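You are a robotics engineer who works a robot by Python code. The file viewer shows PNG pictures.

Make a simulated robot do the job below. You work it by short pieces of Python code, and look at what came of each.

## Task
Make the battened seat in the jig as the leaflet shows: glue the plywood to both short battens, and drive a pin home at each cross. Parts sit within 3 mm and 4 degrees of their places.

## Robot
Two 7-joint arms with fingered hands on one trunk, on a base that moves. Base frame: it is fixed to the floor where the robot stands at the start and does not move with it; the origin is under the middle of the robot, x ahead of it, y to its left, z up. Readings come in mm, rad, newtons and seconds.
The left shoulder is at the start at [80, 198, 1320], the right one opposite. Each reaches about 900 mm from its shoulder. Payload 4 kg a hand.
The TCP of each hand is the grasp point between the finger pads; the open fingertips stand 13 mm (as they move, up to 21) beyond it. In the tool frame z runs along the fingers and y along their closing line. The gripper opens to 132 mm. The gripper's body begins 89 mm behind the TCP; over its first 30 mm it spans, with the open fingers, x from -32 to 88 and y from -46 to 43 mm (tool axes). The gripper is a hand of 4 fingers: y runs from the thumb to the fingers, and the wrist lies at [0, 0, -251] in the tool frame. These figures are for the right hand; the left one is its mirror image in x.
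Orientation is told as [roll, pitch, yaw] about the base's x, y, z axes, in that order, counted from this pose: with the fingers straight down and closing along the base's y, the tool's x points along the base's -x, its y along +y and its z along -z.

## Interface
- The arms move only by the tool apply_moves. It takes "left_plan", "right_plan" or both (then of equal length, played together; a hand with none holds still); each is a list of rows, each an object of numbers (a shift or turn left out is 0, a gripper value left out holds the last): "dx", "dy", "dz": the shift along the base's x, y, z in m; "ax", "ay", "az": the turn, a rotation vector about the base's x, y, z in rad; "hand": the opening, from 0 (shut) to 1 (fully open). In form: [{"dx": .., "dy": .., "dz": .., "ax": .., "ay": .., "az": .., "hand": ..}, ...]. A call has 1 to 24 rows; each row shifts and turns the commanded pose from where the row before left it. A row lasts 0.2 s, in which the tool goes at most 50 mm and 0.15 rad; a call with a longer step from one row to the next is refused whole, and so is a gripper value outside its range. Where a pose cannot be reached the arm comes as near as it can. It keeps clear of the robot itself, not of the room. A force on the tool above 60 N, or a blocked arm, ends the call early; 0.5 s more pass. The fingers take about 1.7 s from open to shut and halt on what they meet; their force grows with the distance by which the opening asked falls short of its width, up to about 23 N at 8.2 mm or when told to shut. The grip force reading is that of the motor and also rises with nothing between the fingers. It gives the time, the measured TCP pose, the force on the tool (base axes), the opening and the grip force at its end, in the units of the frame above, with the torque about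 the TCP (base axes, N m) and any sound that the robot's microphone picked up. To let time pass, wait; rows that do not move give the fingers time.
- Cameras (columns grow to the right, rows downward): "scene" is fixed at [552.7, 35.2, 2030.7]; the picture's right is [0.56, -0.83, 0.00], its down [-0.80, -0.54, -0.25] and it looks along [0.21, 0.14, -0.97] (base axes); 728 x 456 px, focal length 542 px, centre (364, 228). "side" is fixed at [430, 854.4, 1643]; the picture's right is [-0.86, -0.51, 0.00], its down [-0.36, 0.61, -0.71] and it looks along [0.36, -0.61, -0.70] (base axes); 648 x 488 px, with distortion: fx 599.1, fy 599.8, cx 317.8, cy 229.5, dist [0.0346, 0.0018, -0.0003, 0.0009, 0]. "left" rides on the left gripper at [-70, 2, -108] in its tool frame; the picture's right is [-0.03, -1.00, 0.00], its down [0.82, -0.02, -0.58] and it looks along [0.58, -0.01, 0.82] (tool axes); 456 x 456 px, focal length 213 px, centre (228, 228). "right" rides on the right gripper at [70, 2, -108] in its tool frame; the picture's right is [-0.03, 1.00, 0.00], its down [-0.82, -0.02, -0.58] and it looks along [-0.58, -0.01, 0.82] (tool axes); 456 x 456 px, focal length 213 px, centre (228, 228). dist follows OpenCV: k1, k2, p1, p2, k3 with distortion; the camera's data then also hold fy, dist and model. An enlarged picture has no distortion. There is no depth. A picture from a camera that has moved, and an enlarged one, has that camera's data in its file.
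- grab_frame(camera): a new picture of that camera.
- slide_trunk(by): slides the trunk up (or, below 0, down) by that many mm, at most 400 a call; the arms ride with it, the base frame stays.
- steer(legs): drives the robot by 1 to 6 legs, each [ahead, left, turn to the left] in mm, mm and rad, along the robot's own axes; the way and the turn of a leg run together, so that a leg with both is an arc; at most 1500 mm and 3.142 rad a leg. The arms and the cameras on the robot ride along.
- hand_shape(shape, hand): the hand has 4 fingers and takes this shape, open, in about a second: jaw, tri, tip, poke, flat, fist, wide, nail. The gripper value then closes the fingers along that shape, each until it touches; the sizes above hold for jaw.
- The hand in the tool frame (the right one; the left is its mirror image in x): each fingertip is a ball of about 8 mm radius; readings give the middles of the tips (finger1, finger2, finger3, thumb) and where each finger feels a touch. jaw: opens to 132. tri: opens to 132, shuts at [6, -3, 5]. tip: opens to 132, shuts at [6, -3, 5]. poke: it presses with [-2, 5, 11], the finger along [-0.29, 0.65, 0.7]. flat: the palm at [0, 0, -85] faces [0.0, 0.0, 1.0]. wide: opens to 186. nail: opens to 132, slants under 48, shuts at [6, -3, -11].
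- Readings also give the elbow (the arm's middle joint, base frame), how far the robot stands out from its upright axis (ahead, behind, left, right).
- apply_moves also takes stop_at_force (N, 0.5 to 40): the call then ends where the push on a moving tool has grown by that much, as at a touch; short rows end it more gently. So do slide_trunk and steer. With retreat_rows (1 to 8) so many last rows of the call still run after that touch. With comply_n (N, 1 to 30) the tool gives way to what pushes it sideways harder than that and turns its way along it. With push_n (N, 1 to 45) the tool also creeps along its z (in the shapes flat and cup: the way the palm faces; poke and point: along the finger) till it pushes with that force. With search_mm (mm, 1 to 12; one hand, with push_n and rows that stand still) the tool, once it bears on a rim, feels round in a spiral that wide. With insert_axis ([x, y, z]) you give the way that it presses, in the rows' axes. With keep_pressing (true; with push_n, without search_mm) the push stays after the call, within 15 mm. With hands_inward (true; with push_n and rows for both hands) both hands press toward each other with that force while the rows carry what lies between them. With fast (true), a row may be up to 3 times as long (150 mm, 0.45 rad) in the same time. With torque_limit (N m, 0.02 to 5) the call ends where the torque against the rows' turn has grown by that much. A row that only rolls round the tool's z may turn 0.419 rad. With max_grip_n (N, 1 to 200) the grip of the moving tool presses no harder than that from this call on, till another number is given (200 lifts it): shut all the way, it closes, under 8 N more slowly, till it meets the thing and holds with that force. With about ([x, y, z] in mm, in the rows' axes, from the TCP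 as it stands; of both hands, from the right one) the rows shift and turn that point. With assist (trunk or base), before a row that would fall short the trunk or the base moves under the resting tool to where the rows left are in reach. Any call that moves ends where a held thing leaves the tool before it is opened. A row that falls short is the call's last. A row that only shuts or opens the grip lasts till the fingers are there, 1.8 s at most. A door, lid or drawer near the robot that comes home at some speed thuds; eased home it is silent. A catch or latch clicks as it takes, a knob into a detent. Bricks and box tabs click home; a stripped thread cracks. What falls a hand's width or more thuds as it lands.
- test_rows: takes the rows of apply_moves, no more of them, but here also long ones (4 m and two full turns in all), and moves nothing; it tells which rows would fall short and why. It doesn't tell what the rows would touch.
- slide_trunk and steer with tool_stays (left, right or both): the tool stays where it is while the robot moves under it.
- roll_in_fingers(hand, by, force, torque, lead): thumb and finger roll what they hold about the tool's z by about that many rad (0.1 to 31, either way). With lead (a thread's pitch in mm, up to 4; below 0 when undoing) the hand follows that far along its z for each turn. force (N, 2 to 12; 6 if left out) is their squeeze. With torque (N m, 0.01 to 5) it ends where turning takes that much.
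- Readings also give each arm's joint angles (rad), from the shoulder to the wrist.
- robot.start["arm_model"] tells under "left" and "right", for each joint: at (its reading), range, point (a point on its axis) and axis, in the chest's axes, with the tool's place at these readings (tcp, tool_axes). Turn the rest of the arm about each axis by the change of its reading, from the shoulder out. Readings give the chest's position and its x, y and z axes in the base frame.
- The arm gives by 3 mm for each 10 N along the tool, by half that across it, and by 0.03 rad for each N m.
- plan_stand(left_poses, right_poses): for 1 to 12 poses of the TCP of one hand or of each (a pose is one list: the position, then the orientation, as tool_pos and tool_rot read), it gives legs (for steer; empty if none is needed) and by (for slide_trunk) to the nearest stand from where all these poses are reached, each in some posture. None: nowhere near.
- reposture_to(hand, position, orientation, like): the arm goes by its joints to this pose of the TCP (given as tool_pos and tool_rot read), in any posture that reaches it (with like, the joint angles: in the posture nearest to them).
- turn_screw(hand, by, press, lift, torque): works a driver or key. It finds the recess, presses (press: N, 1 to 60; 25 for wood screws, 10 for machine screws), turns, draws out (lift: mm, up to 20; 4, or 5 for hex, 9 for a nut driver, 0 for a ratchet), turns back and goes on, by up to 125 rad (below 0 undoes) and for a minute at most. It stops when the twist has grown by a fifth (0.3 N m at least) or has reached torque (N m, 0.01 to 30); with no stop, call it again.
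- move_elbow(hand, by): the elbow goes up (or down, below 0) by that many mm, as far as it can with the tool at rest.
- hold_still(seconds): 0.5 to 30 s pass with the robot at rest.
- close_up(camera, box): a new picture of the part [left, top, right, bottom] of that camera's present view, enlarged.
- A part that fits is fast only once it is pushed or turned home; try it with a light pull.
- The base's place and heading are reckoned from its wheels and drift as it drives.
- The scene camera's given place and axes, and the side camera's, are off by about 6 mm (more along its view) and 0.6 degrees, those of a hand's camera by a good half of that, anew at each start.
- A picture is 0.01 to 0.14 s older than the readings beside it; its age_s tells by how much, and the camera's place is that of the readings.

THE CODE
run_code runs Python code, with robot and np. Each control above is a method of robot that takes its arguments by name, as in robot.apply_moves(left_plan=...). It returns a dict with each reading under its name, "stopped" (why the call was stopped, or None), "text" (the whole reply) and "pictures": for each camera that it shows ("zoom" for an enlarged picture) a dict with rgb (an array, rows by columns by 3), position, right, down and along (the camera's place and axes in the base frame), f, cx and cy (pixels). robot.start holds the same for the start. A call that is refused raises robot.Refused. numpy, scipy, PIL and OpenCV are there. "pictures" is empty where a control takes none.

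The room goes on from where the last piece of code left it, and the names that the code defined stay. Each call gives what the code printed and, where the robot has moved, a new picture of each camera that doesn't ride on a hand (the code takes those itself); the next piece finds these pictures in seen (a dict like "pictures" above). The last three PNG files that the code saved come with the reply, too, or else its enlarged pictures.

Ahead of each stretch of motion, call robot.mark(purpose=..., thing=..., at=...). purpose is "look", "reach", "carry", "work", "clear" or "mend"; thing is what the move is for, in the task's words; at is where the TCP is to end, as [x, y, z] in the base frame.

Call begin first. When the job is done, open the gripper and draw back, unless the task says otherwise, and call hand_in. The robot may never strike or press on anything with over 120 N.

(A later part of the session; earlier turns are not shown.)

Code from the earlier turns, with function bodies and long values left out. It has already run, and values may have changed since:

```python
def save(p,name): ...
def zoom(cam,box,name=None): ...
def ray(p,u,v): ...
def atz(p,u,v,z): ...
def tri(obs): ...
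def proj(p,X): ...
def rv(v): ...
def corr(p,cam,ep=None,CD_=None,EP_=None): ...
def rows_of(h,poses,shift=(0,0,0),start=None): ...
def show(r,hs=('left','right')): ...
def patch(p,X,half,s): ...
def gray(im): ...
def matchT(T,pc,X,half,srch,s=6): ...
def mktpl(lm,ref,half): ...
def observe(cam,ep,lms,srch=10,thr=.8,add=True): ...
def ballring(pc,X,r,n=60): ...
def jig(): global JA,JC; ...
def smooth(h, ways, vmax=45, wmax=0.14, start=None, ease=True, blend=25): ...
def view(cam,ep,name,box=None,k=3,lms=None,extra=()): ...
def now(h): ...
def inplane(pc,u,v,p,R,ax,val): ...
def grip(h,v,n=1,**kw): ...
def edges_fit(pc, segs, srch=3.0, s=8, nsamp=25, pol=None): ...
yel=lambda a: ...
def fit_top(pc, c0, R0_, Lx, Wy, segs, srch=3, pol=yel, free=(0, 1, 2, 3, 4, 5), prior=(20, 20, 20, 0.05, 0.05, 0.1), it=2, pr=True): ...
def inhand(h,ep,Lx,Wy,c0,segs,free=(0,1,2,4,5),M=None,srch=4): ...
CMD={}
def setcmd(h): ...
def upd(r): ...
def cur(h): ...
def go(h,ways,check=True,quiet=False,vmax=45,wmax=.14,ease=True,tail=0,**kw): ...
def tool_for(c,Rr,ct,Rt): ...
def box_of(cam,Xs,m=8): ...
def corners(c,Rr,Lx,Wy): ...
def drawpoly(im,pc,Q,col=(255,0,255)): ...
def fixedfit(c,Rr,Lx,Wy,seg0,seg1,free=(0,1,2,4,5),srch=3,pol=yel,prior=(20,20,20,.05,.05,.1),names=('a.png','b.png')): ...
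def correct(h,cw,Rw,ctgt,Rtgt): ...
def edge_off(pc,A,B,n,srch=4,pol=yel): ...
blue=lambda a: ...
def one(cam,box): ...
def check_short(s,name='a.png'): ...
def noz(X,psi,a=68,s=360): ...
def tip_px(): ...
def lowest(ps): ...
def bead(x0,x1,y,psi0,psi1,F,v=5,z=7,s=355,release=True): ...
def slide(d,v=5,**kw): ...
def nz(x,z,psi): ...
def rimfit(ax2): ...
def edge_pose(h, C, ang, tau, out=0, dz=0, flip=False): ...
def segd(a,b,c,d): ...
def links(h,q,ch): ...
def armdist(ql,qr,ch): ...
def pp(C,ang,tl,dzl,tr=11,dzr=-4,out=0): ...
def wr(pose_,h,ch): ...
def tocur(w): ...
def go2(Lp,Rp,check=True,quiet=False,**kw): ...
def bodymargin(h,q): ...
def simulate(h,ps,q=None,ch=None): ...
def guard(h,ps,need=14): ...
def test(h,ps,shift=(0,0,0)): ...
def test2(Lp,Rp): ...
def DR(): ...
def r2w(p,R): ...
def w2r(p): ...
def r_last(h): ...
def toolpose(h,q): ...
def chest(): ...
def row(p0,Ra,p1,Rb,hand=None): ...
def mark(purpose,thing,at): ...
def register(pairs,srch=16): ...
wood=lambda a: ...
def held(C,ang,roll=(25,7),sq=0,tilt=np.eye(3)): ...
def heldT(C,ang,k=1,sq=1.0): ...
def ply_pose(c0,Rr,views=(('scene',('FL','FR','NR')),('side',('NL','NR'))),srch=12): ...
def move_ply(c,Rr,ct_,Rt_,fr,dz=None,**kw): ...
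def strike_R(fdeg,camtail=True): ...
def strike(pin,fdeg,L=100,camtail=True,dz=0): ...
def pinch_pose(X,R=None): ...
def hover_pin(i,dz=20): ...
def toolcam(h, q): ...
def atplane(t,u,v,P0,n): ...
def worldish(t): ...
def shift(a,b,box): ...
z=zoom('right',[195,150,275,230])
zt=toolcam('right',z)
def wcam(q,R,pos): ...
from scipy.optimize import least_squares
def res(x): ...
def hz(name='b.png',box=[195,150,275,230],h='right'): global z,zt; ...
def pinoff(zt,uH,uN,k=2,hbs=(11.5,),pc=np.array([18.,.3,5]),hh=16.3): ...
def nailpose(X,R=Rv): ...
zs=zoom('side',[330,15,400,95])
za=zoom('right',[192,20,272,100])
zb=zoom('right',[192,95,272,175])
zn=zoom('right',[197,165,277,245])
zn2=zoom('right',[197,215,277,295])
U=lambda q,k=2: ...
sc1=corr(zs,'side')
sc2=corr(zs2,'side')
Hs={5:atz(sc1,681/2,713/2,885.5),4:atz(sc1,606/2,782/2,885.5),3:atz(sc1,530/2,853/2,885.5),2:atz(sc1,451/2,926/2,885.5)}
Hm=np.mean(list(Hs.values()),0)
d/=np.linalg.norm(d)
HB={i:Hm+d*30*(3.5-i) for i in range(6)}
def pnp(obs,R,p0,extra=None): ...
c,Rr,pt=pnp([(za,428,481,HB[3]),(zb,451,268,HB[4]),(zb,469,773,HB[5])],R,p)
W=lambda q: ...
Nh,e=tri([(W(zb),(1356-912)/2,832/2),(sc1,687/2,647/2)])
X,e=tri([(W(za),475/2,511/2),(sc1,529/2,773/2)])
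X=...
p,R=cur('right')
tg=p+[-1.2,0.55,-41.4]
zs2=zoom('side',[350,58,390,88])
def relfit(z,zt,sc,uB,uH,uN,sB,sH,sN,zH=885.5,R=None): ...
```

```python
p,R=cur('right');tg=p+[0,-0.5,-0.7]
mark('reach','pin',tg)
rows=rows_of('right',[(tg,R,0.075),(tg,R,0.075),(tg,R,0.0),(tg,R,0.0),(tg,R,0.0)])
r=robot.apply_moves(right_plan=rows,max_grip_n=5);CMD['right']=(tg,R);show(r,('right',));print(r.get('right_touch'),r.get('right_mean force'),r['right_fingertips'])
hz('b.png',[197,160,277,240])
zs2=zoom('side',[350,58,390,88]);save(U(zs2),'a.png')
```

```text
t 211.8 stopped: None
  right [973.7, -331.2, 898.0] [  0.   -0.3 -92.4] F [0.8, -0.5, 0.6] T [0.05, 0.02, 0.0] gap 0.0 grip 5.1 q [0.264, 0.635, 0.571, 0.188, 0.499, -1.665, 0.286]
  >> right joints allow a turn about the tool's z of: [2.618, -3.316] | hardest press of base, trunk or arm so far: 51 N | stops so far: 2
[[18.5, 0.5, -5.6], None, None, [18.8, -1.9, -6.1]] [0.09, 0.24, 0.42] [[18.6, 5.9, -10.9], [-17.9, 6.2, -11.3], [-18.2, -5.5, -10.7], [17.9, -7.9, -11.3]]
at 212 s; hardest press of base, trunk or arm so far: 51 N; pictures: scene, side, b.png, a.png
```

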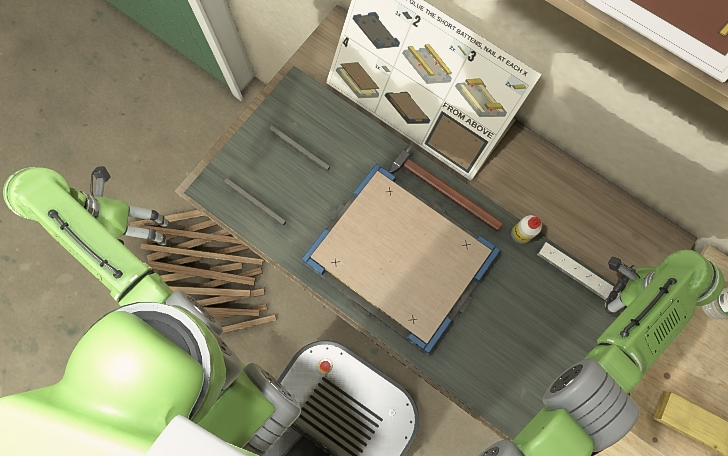

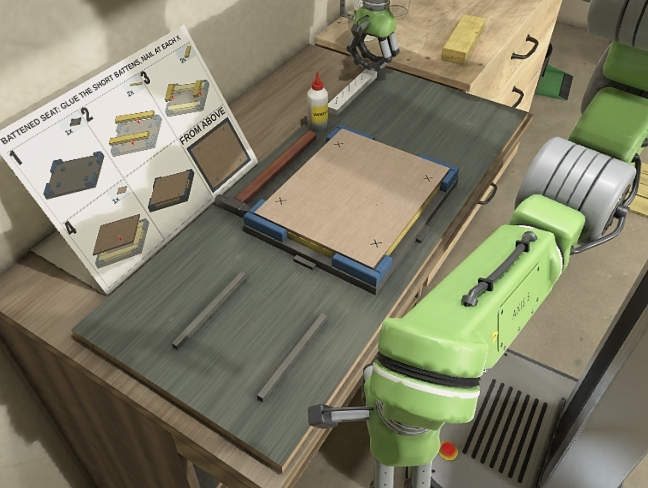

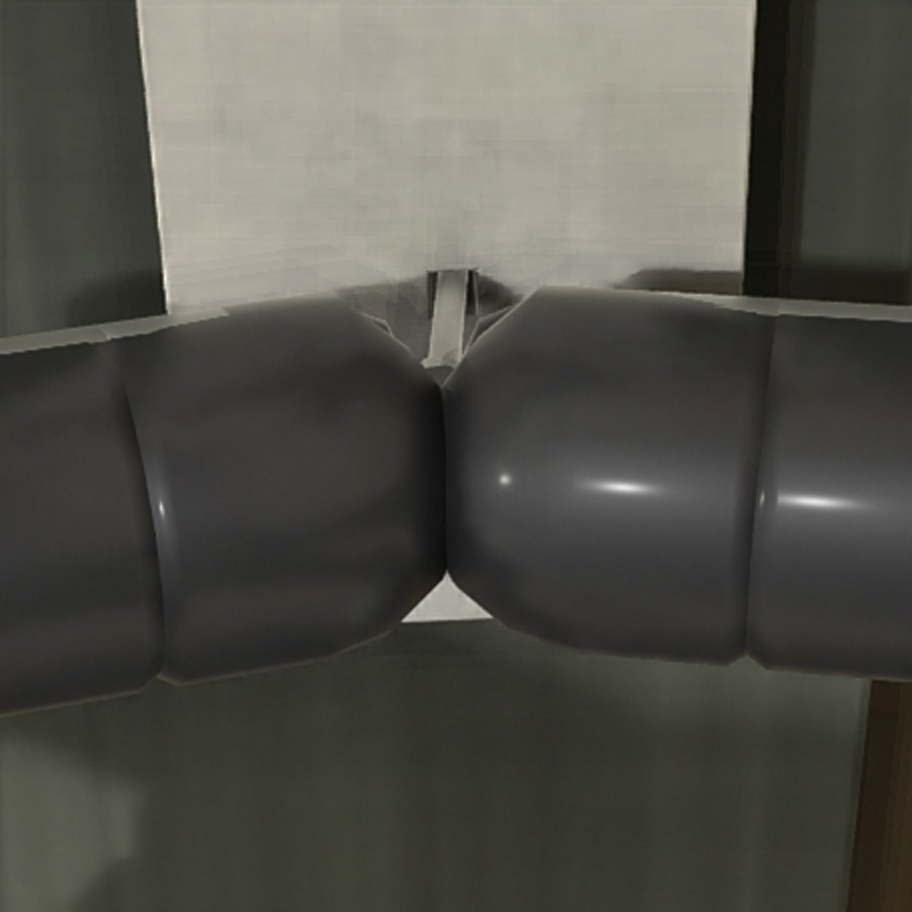

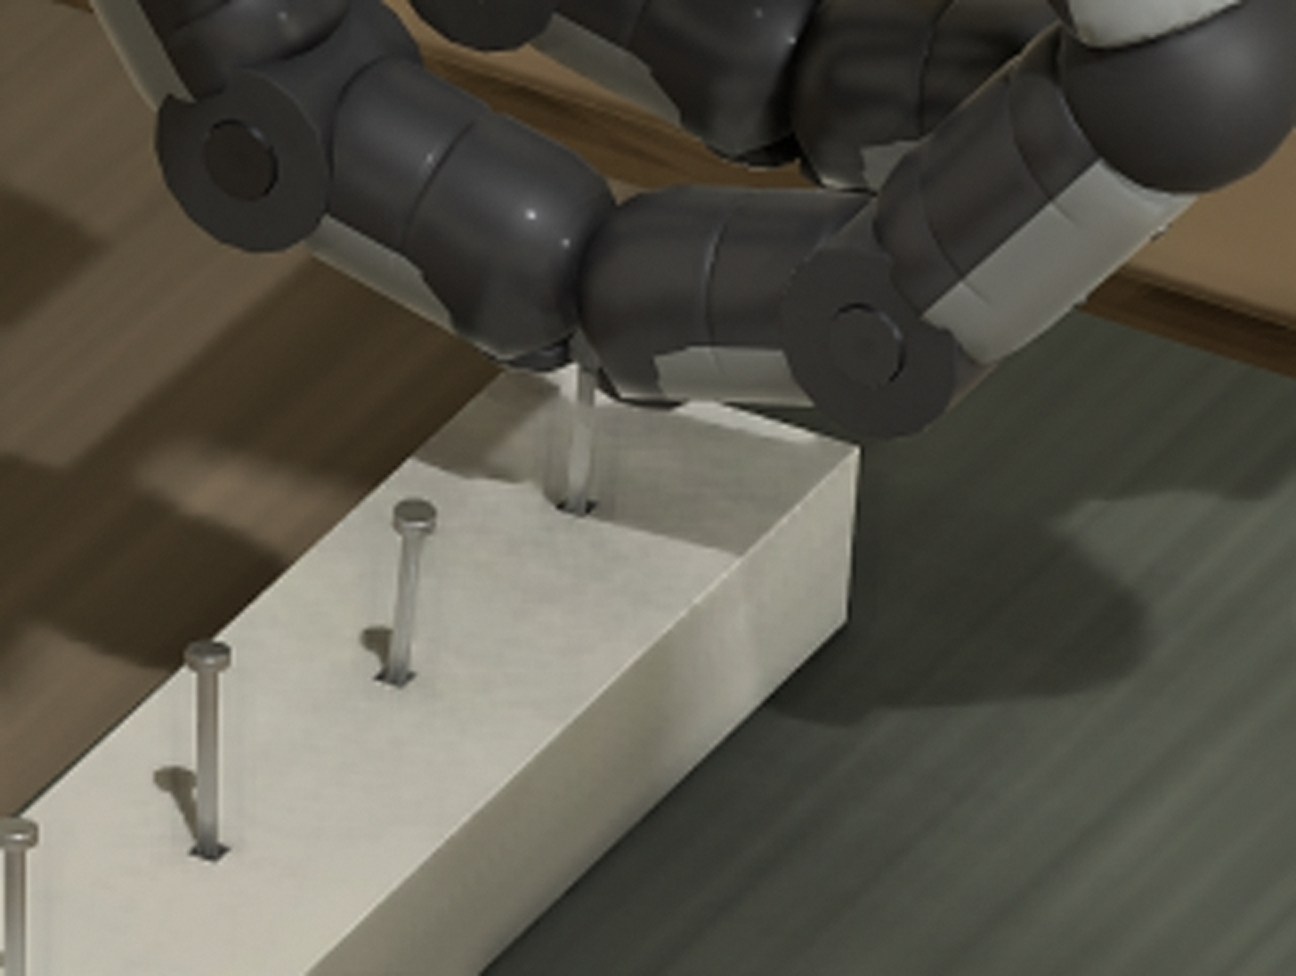

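```python
p,R=cur('right');tg=p+[0.4,-1.2,5]
mark('carry','pin',tg)
rows=rows_of('right',[(p+[0.2,-.3,0.9],R),(p+[0.4,-.7,1.8],R),(p+[0.4,-1.2,3],R),(tg,R),(tg,R)])
r=robot.apply_moves(right_plan=rows,max_grip_n=8);CMD['right']=(tg,R);show(r,('right',));print(r.get('right_touch'),r.get('right_mean force'),r['right_fingertips'])
hz('b.png',[197,160,277,240])
zs2=zoom('side',[350,58,390,88]);save(U(zs2),'a.png')
```

```text
t 212.9 stopped: None
  right [973.5, -333.1, 901.6] [  0.   -0.3 -92.4] F [-0.6, -0.1, -0.2] T [0.0, 0.03, 0.02] gap 0.0 grip 7.8 q [0.265, 0.634, 0.585, 0.185, 0.504, -1.676, 0.29]
  >> right joints allow a turn about the tool's z of: [2.618, -3.316] | hardest press of base, trunk or arm so far: 51 N | stops so far: 2
None None [[17.6, 4.4, -10.7], [-17.9, 6.2, -11.3], [-18.2, -5.5, -10.7], [17.4, -6.6, -10.7]]
at 213 s; hardest press of base, trunk or arm so far: 51 N; pictures: scene, side, b.png, a.png
```

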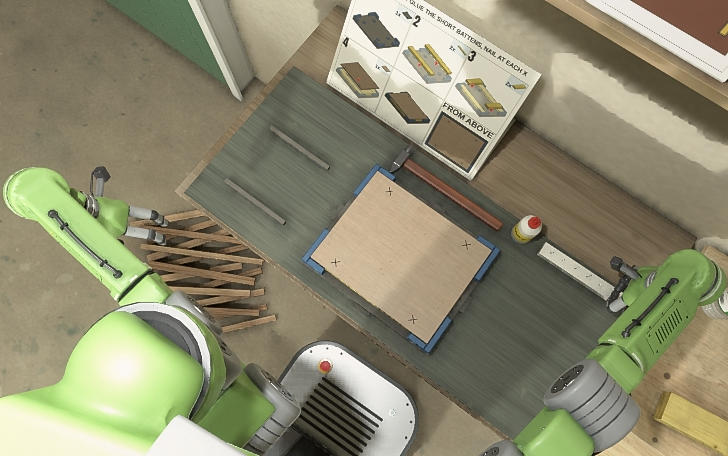

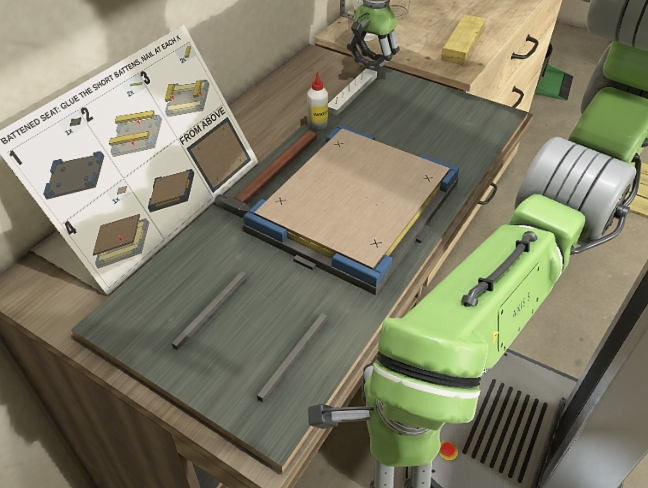

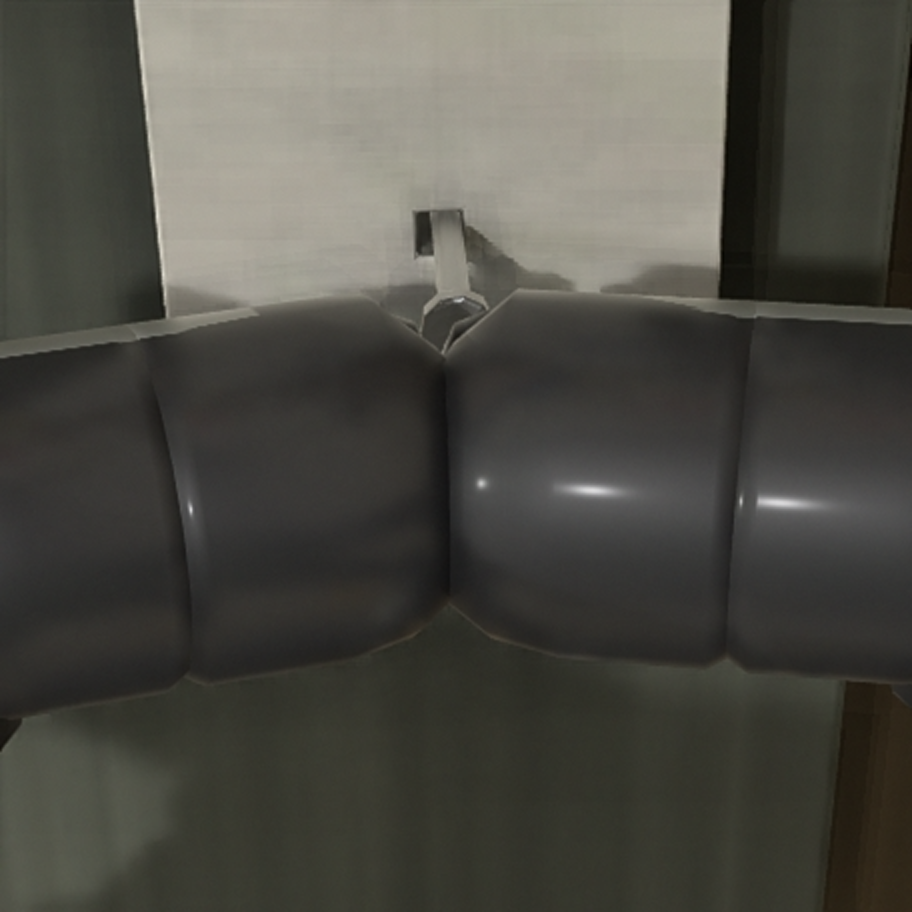

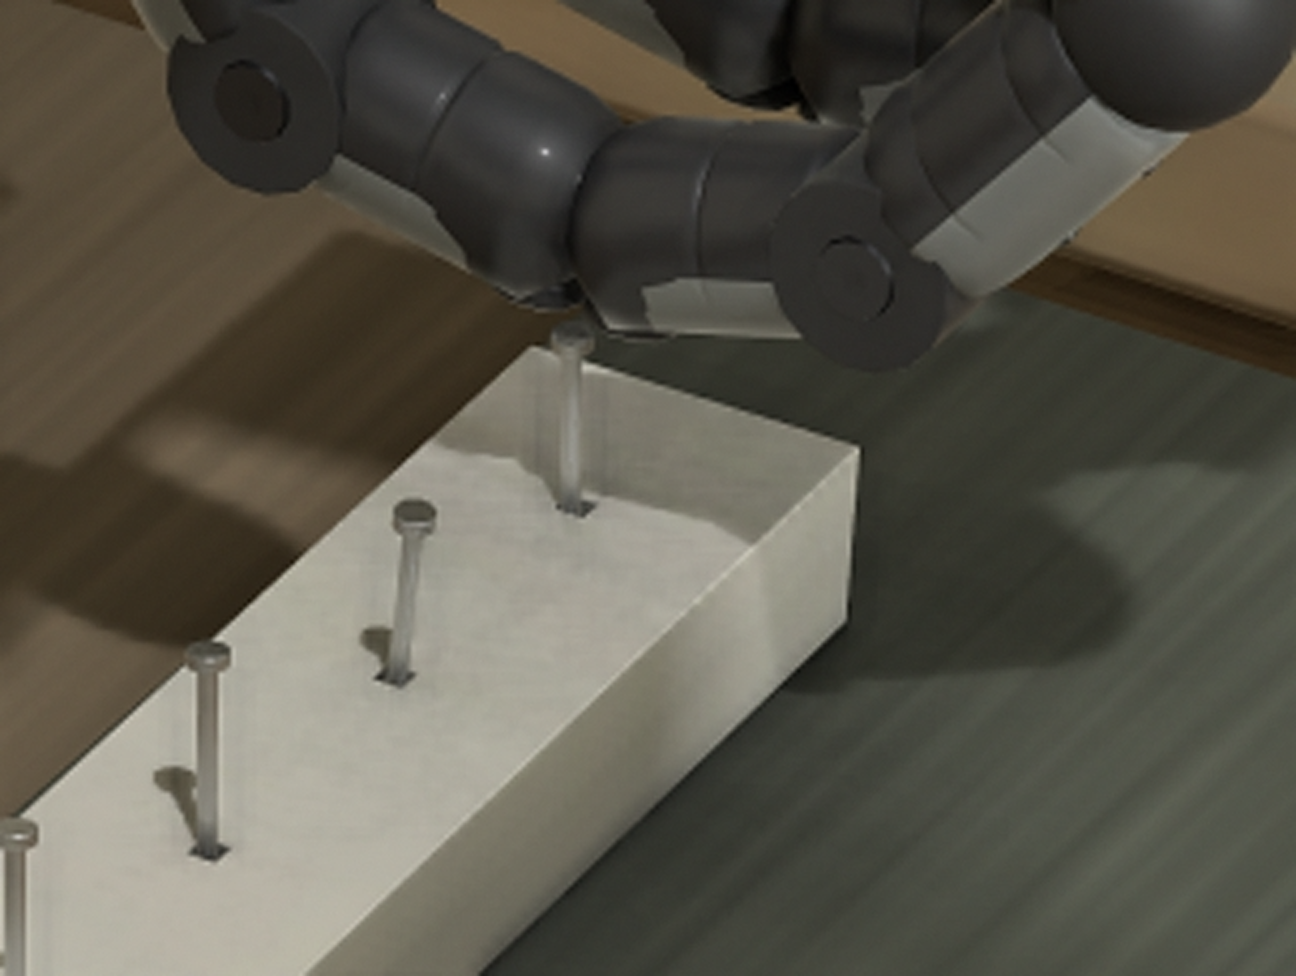

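```python
p,R=cur('right');tg=np.array([971.6,-332.7,897.5]);print(p)
mark('mend','pin',tg)
r=robot.apply_moves(right_plan=[{'hand':0.07}]);upd(r)
rows=rows_of('right',[((p+tg)/2,R,0.07),(tg,R,0.07),(tg,R,0.07)])
r=robot.apply_moves(right_plan=rows);CMD['right']=(tg,R);upd(r)
hz('c.png',[197,160,277,240])
r=robot.apply_moves(right_plan=[{'hand':0.0}]*4,max_grip_n=5);show(r,('right',));print(r.get('right_touch'),r.get('right_mean force'),r['right_fingertips'])
hz('b.png',[197,160,277,240])
zs2=zoom('side',[350,58,390,88]);save(U(zs2),'a.png')
```

```text
[ 971.73543296 -334.52531309  901.4       ]
t 215.8 stopped: None
  right [973.4, -330.1, 899.7] [  0.   -0.3 -92.4] F [-1.0, -1.3, 0.1] T [0.01, -0.02, -0.02] gap 0.4 grip 5.6 q [0.262, 0.637, 0.572, 0.187, 0.499, -1.667, 0.288]
  >> right joints allow a turn about the tool's z of: [2.618, -3.316] | hardest press of base, trunk or arm so far: 51 N | stops so far: 2
[[18.2, 1.2, -5.1], None, None, [18.4, -2.4, -5.3]] [0.0, 0.02, 0.49] [[17.8, 7.1, -10.5], [-17.3, 6.1, -10.3], [-18.4, -6.1, -10.6], [17.3, -6.6, -11.4]]
at 216 s; hardest press of base, trunk or arm so far: 51 N; pictures: scene, side, c.png, b.png, a.png
```

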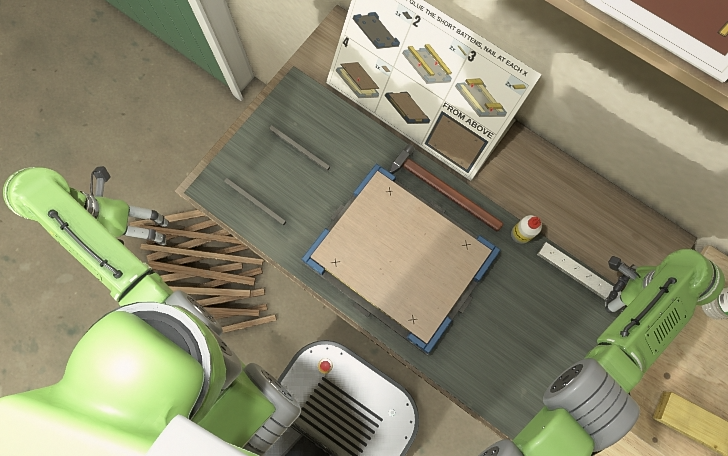

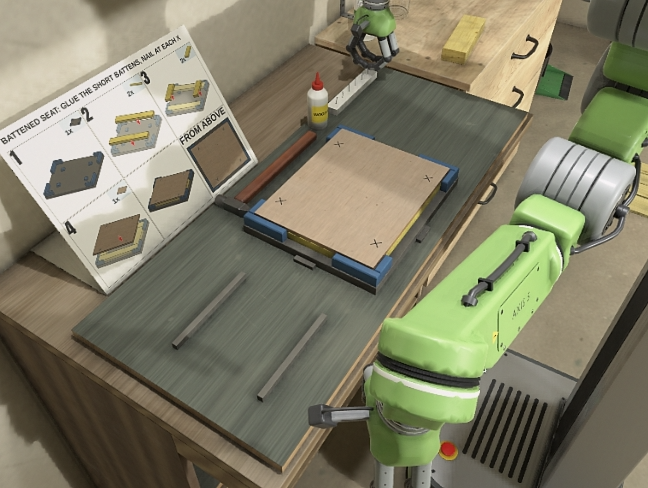

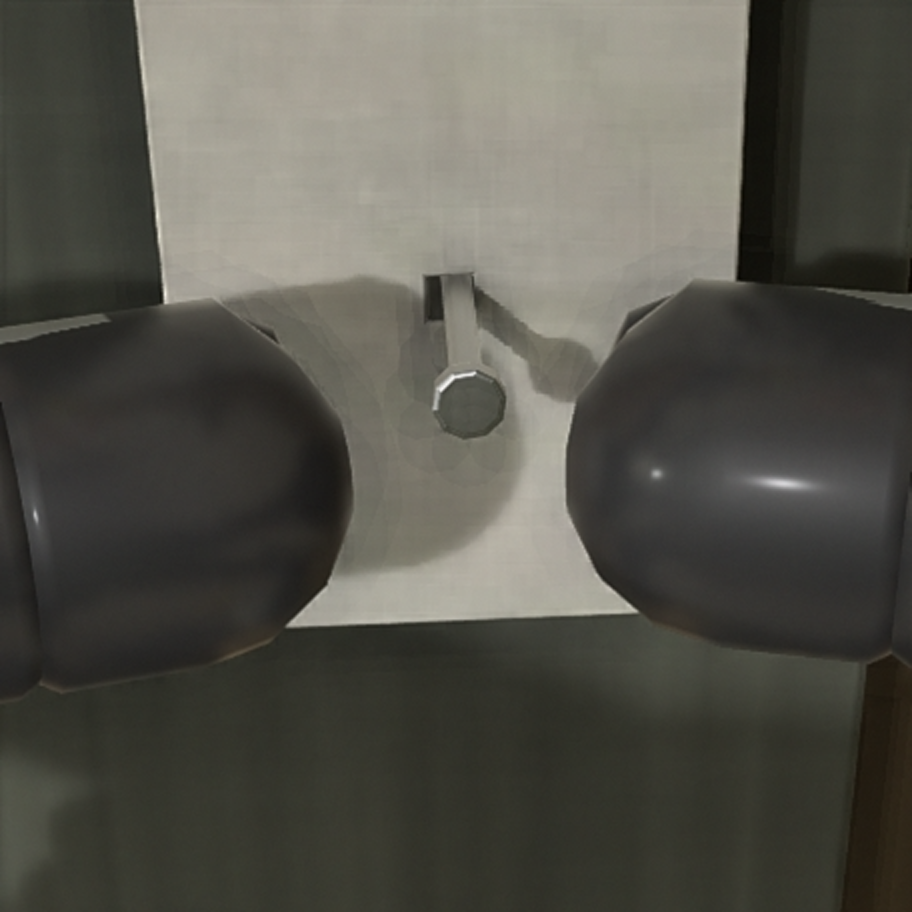

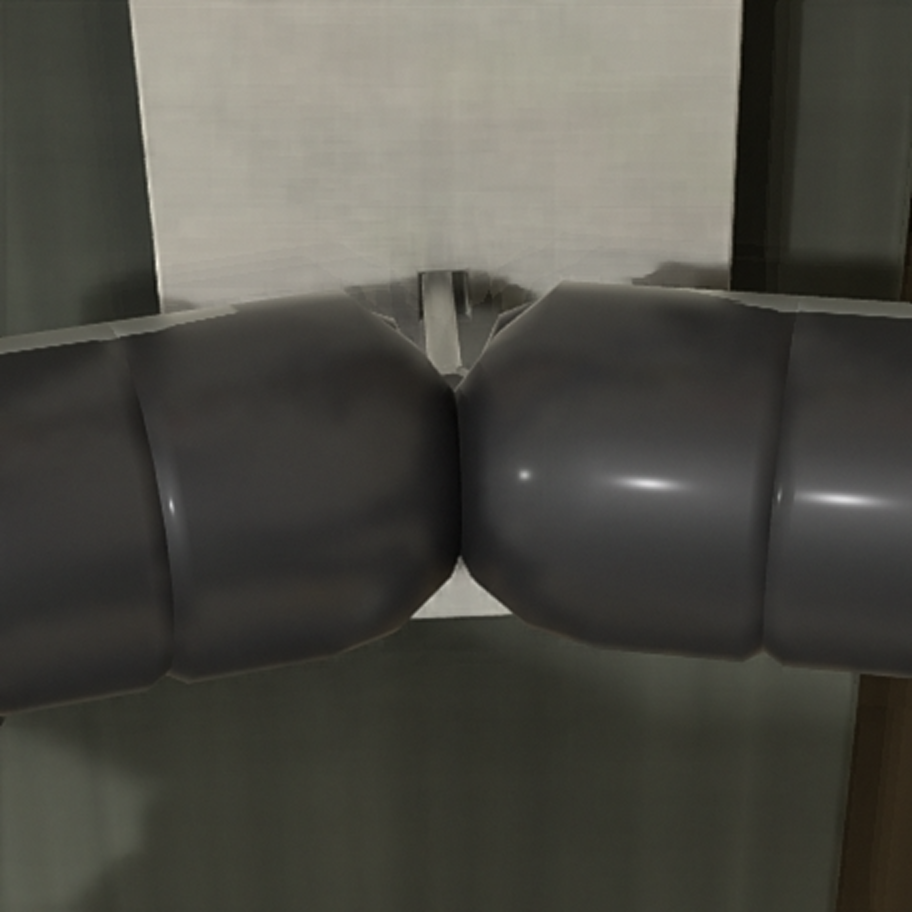

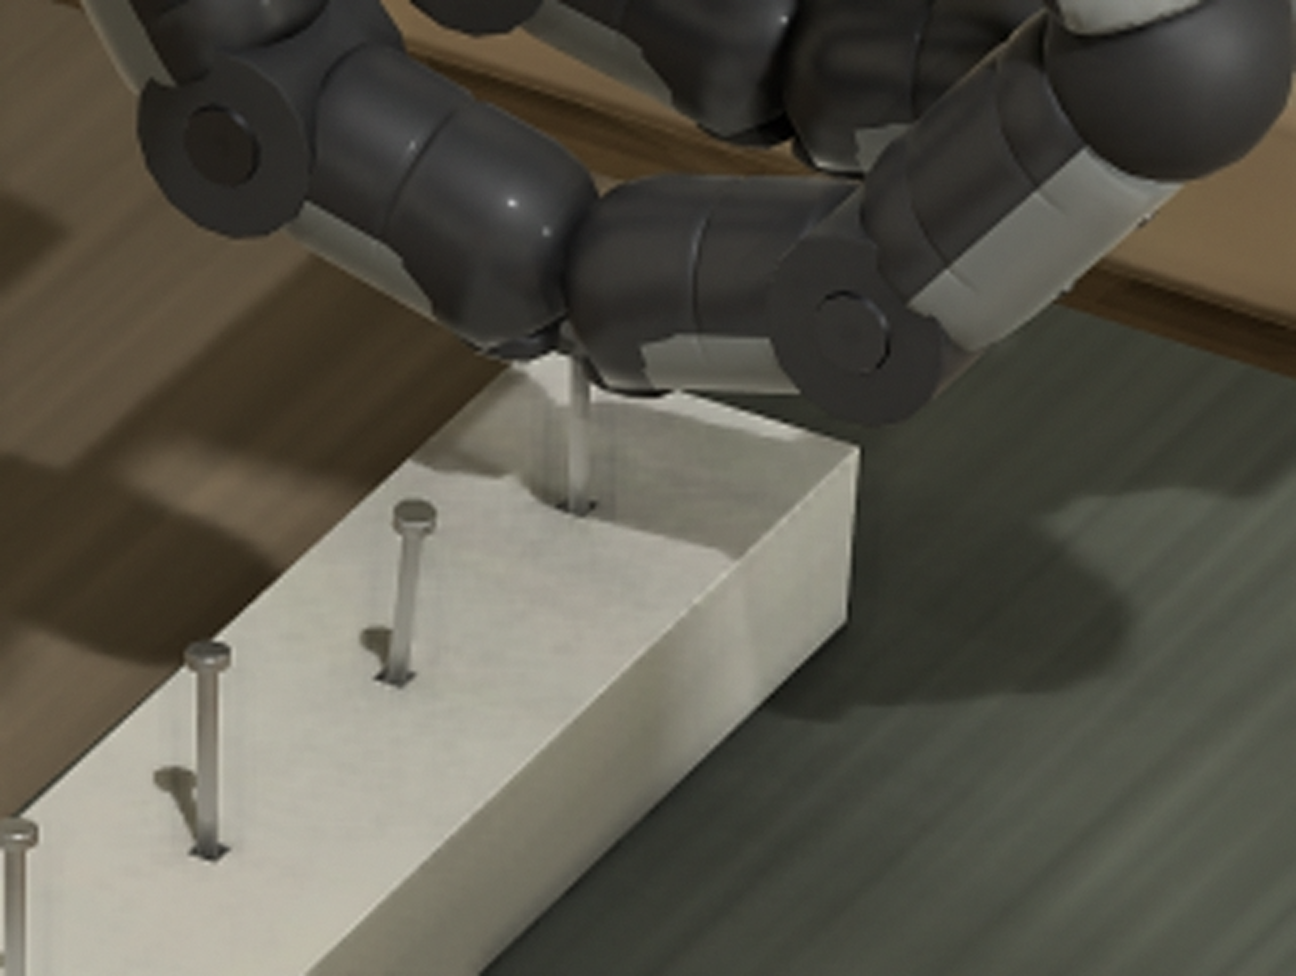

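```python
p,R=cur('right');tg=p+[0,0,0.9]
mark('reach','pin',tg)
rows=rows_of('right',[(tg,R,0.0)]*5)
r=robot.apply_moves(right_plan=rows,max_grip_n=9);CMD['right']=(tg,R);show(r,('right',));print(r.get('right_touch'),r.get('right_mean force'),r['right_fingertips'])
hz('b.png',[197,160,277,240])
zs2=zoom('side',[350,58,390,88]);save(U(zs2),'a.png')
```

```text
t 216.9 stopped: None
  right [973.4, -330.0, 899.7] [  0.   -0.3 -92.4] F [0.3, 0.1, 0.4] T [0.03, 0.04, 0.02] gap 0.4 grip 8.6 q [0.262, 0.637, 0.572, 0.187, 0.499, -1.667, 0.288]
  >> right joints allow a turn about the tool's z of: [2.618, -3.316] | hardest press of base, trunk or arm so far: 51 N | stops so far: 2
[[17.5, 1.6, -4.2], None, None, [17.9, -2.4, -3.8]] [-0.05, 0.01, 0.11] [[17.8, 7.1, -10.5], [-17.3, 6.1, -10.3], [-18.4, -6.1, -10.6], [17.3, -6.6, -11.4]]
at 217 s; hardest press of base, trunk or arm so far: 51 N; pictures: scene, side, b.png, a.png
```

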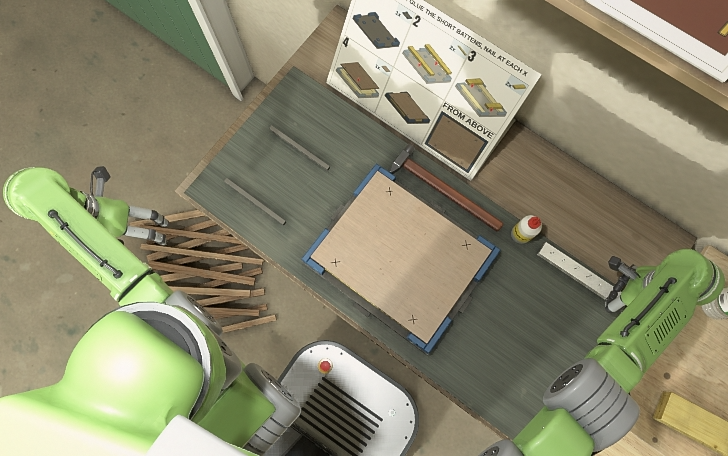

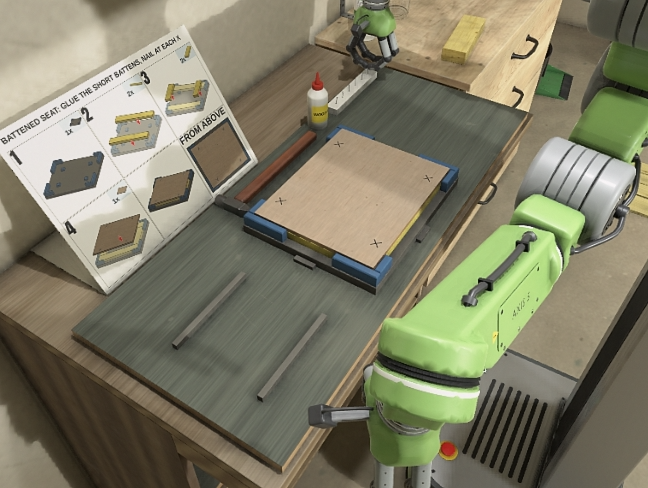

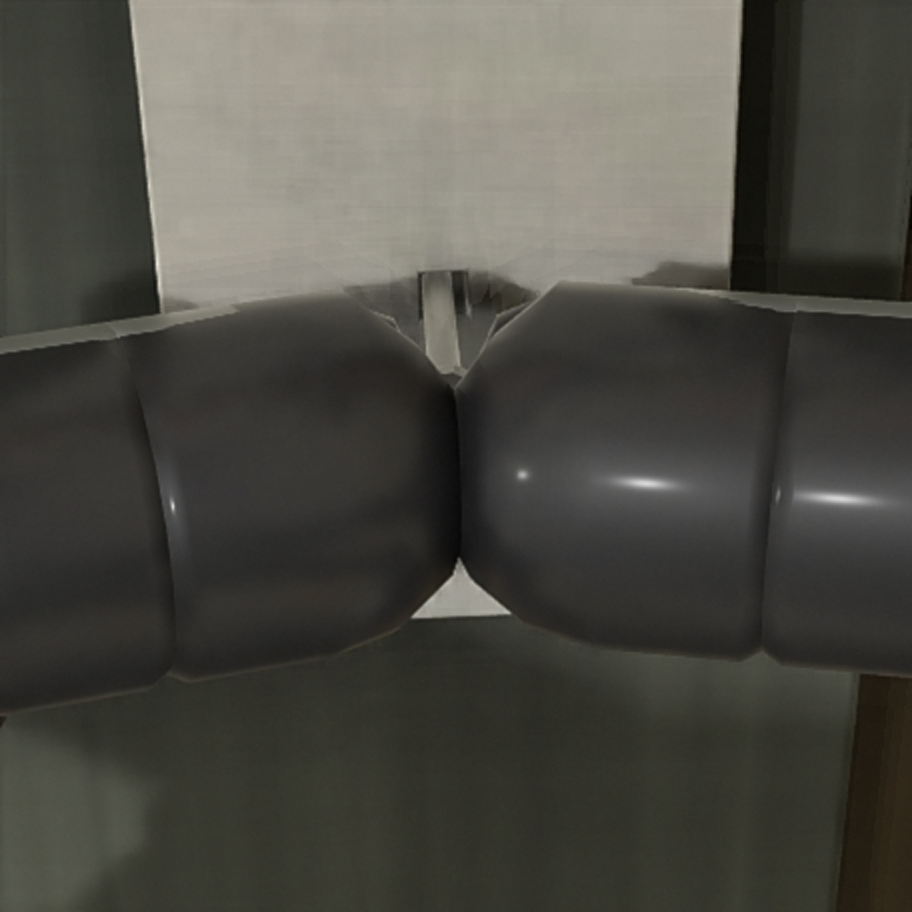

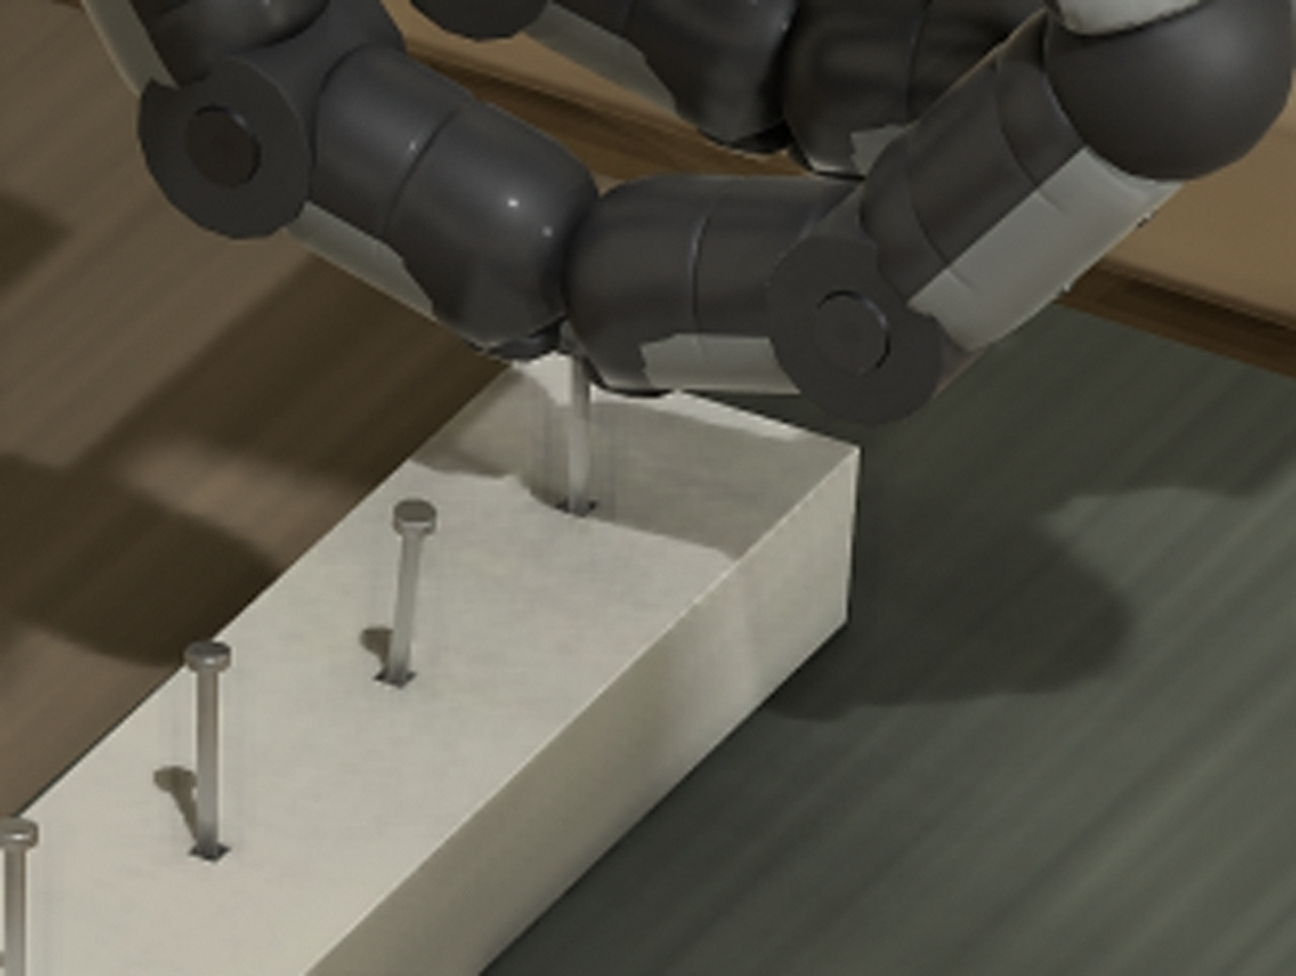

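```python
p,R=cur('right');tg=p+[0,0,4.5]
mark('carry','pin',tg)
rows=rows_of('right',[(p+[0,0,1.5],R),(p+[0,0,3],R),(tg,R),(tg,R)])
r=robot.apply_moves(right_plan=rows);CMD['right']=(tg,R);show(r,('right',));print(r.get('right_touch'),r.get('right_mean force'),r['right_fingertips'])
hz('b.png',[197,160,277,240])
zs2=zoom('side',[350,58,390,88]);save(U(zs2),'a.png')
```

```text
t 218.2 stopped: None
  right [972.1, -331.1, 903.6] [ -0.1  -0.3 -92.4] F [0.3, -0.1, 0.0] T [-0.02, 0.0, -0.01] gap 0.4 grip 9.3 q [0.262, 0.609, 0.571, 0.265, 0.529, -1.733, 0.316]
  >> right joints allow a turn about the tool's z of: [2.618, -3.316] | hardest press of base, trunk or arm so far: 51 N | stops so far: 2
[[17.7, 1.1, -4.2], None, None, [17.7, -1.4, -4.4]] None [[17.8, 7.1, -10.5], [-17.3, 6.1, -10.3], [-18.4, -6.1, -10.6], [17.3, -6.6, -11.4]]
at 218 s; hardest press of base, trunk or arm so far: 51 N; pictures: scene, side, b.png, a.png
```

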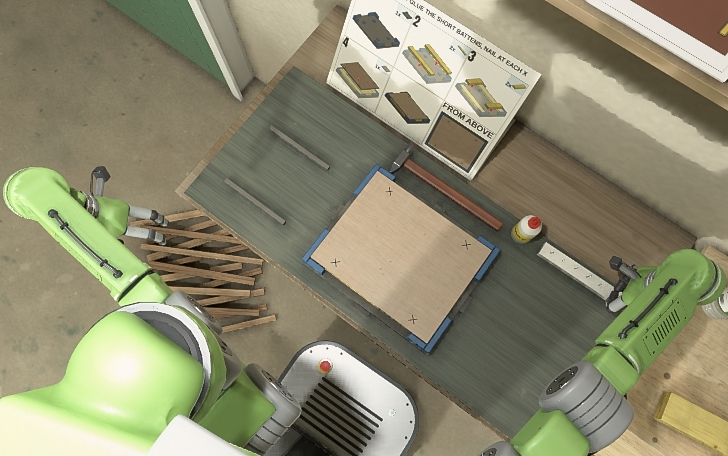

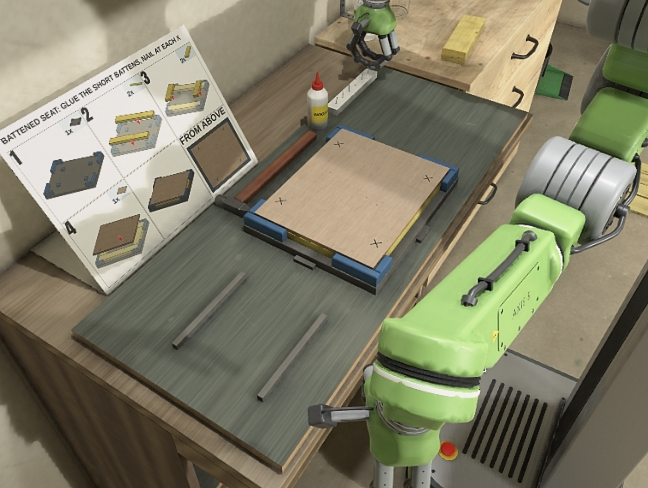

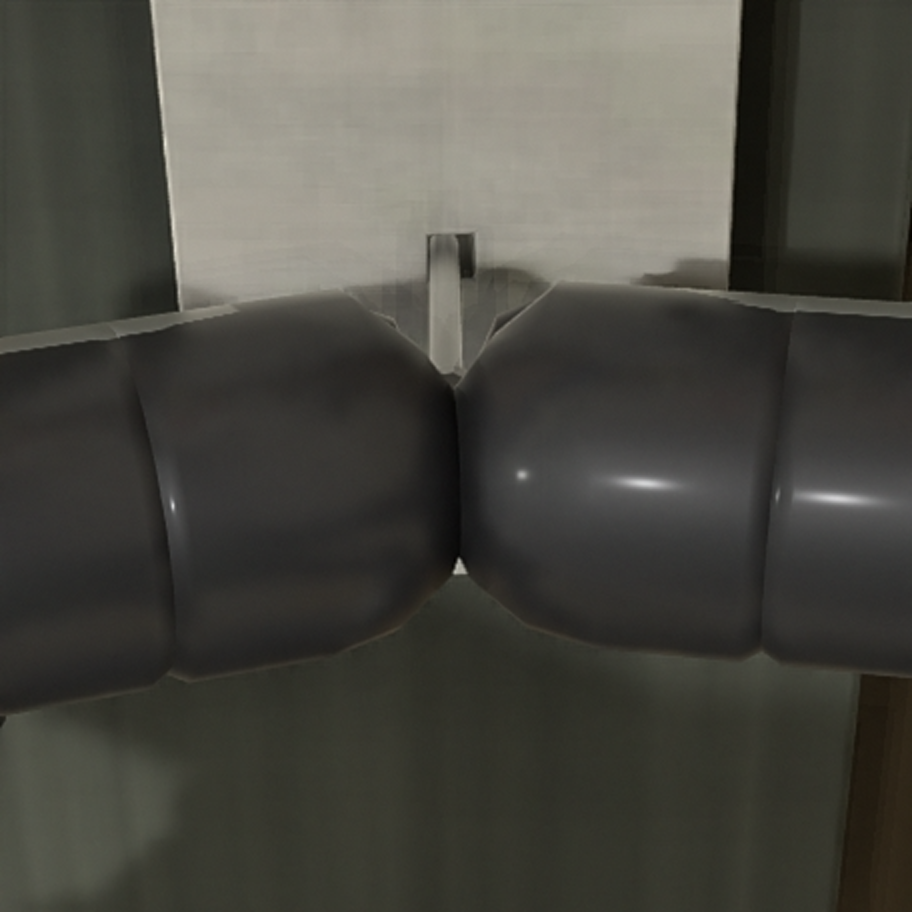

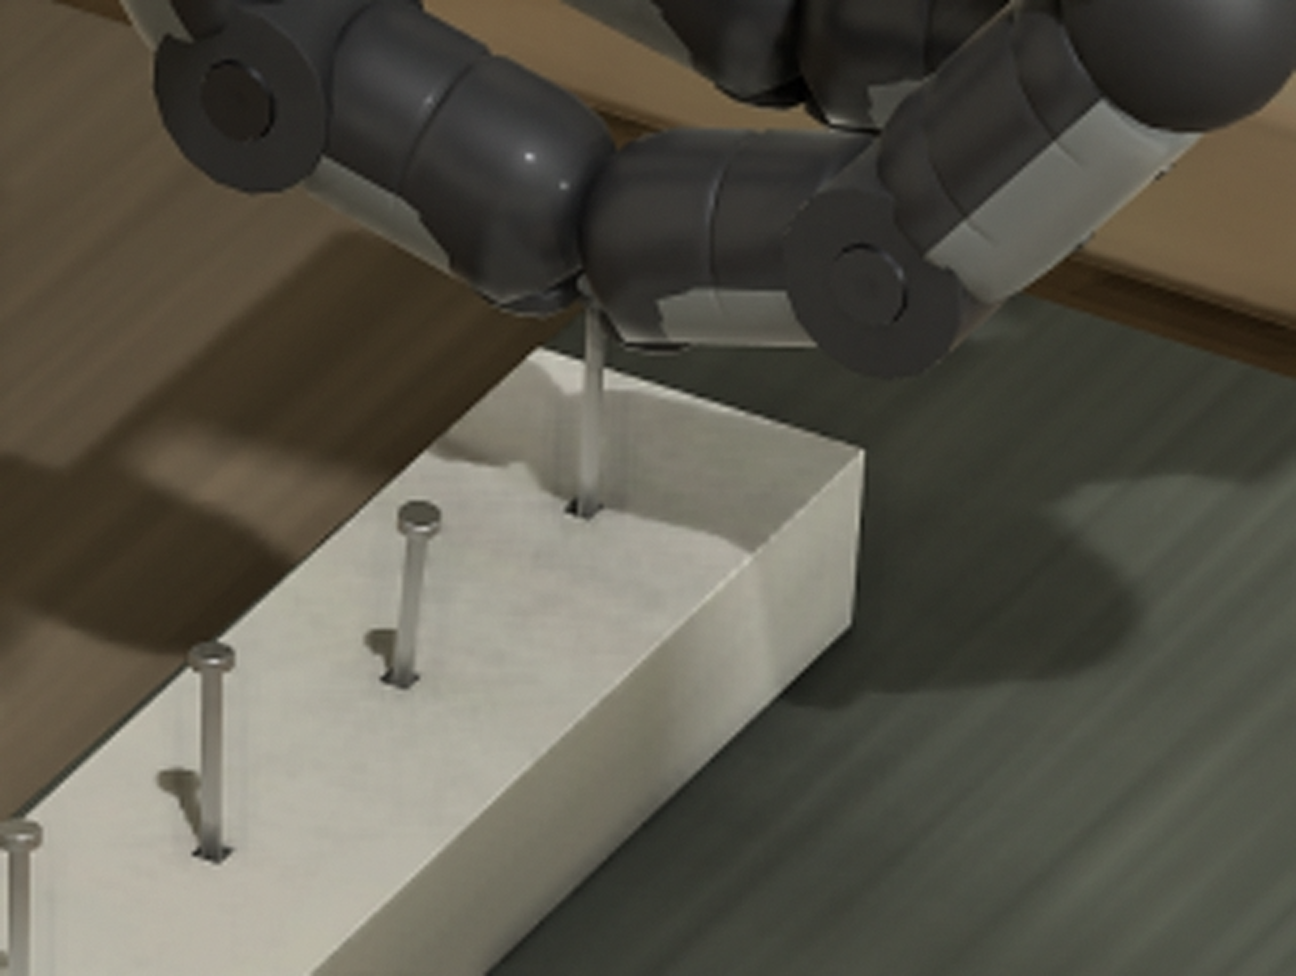

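```python
p,R=cur('right');tg=p+[0.5,0,30]
mark('carry','pin',tg)
r=go('right',[(p+[0.5,0,12],R,None,5),(tg,R,None,10)],tail=1);print(r.get('right_touch'))
hz('b.png',[197,150,277,230])
zs2=zoom('side',[350,48,390,78]);save(U(zs2),'a.png')
```

```text
t 219.6 stopped: None
  right [973.1, -329.2, 933.0] [ -0.2   0.2 -92.4] F [0.8, -0.2, -0.3] T [0.0, -0.03, -0.02] gap 0.4 grip 8.7 q [0.264, 0.579, 0.681, 0.248, 0.576, -1.826, 0.358]
  >> right joints allow a turn about the tool's z of: [2.618, -3.491] | hardest press of base, trunk or arm so far: 51 N | stops so far: 2
  cmd [ 972.1 -332.7  932.9] read-cmd [-1.1  0.4  0.1] cam-cmd [-1.1 -0.4  1. ] [-0.04  0.23 -0.02] meanF None
[[17.8, 1.0, -4.2], None, None, [17.5, -1.7, -4.0]]
at 220 s; hardest press of base, trunk or arm so far: 51 N; pictures: scene, side, b.png, a.png
```

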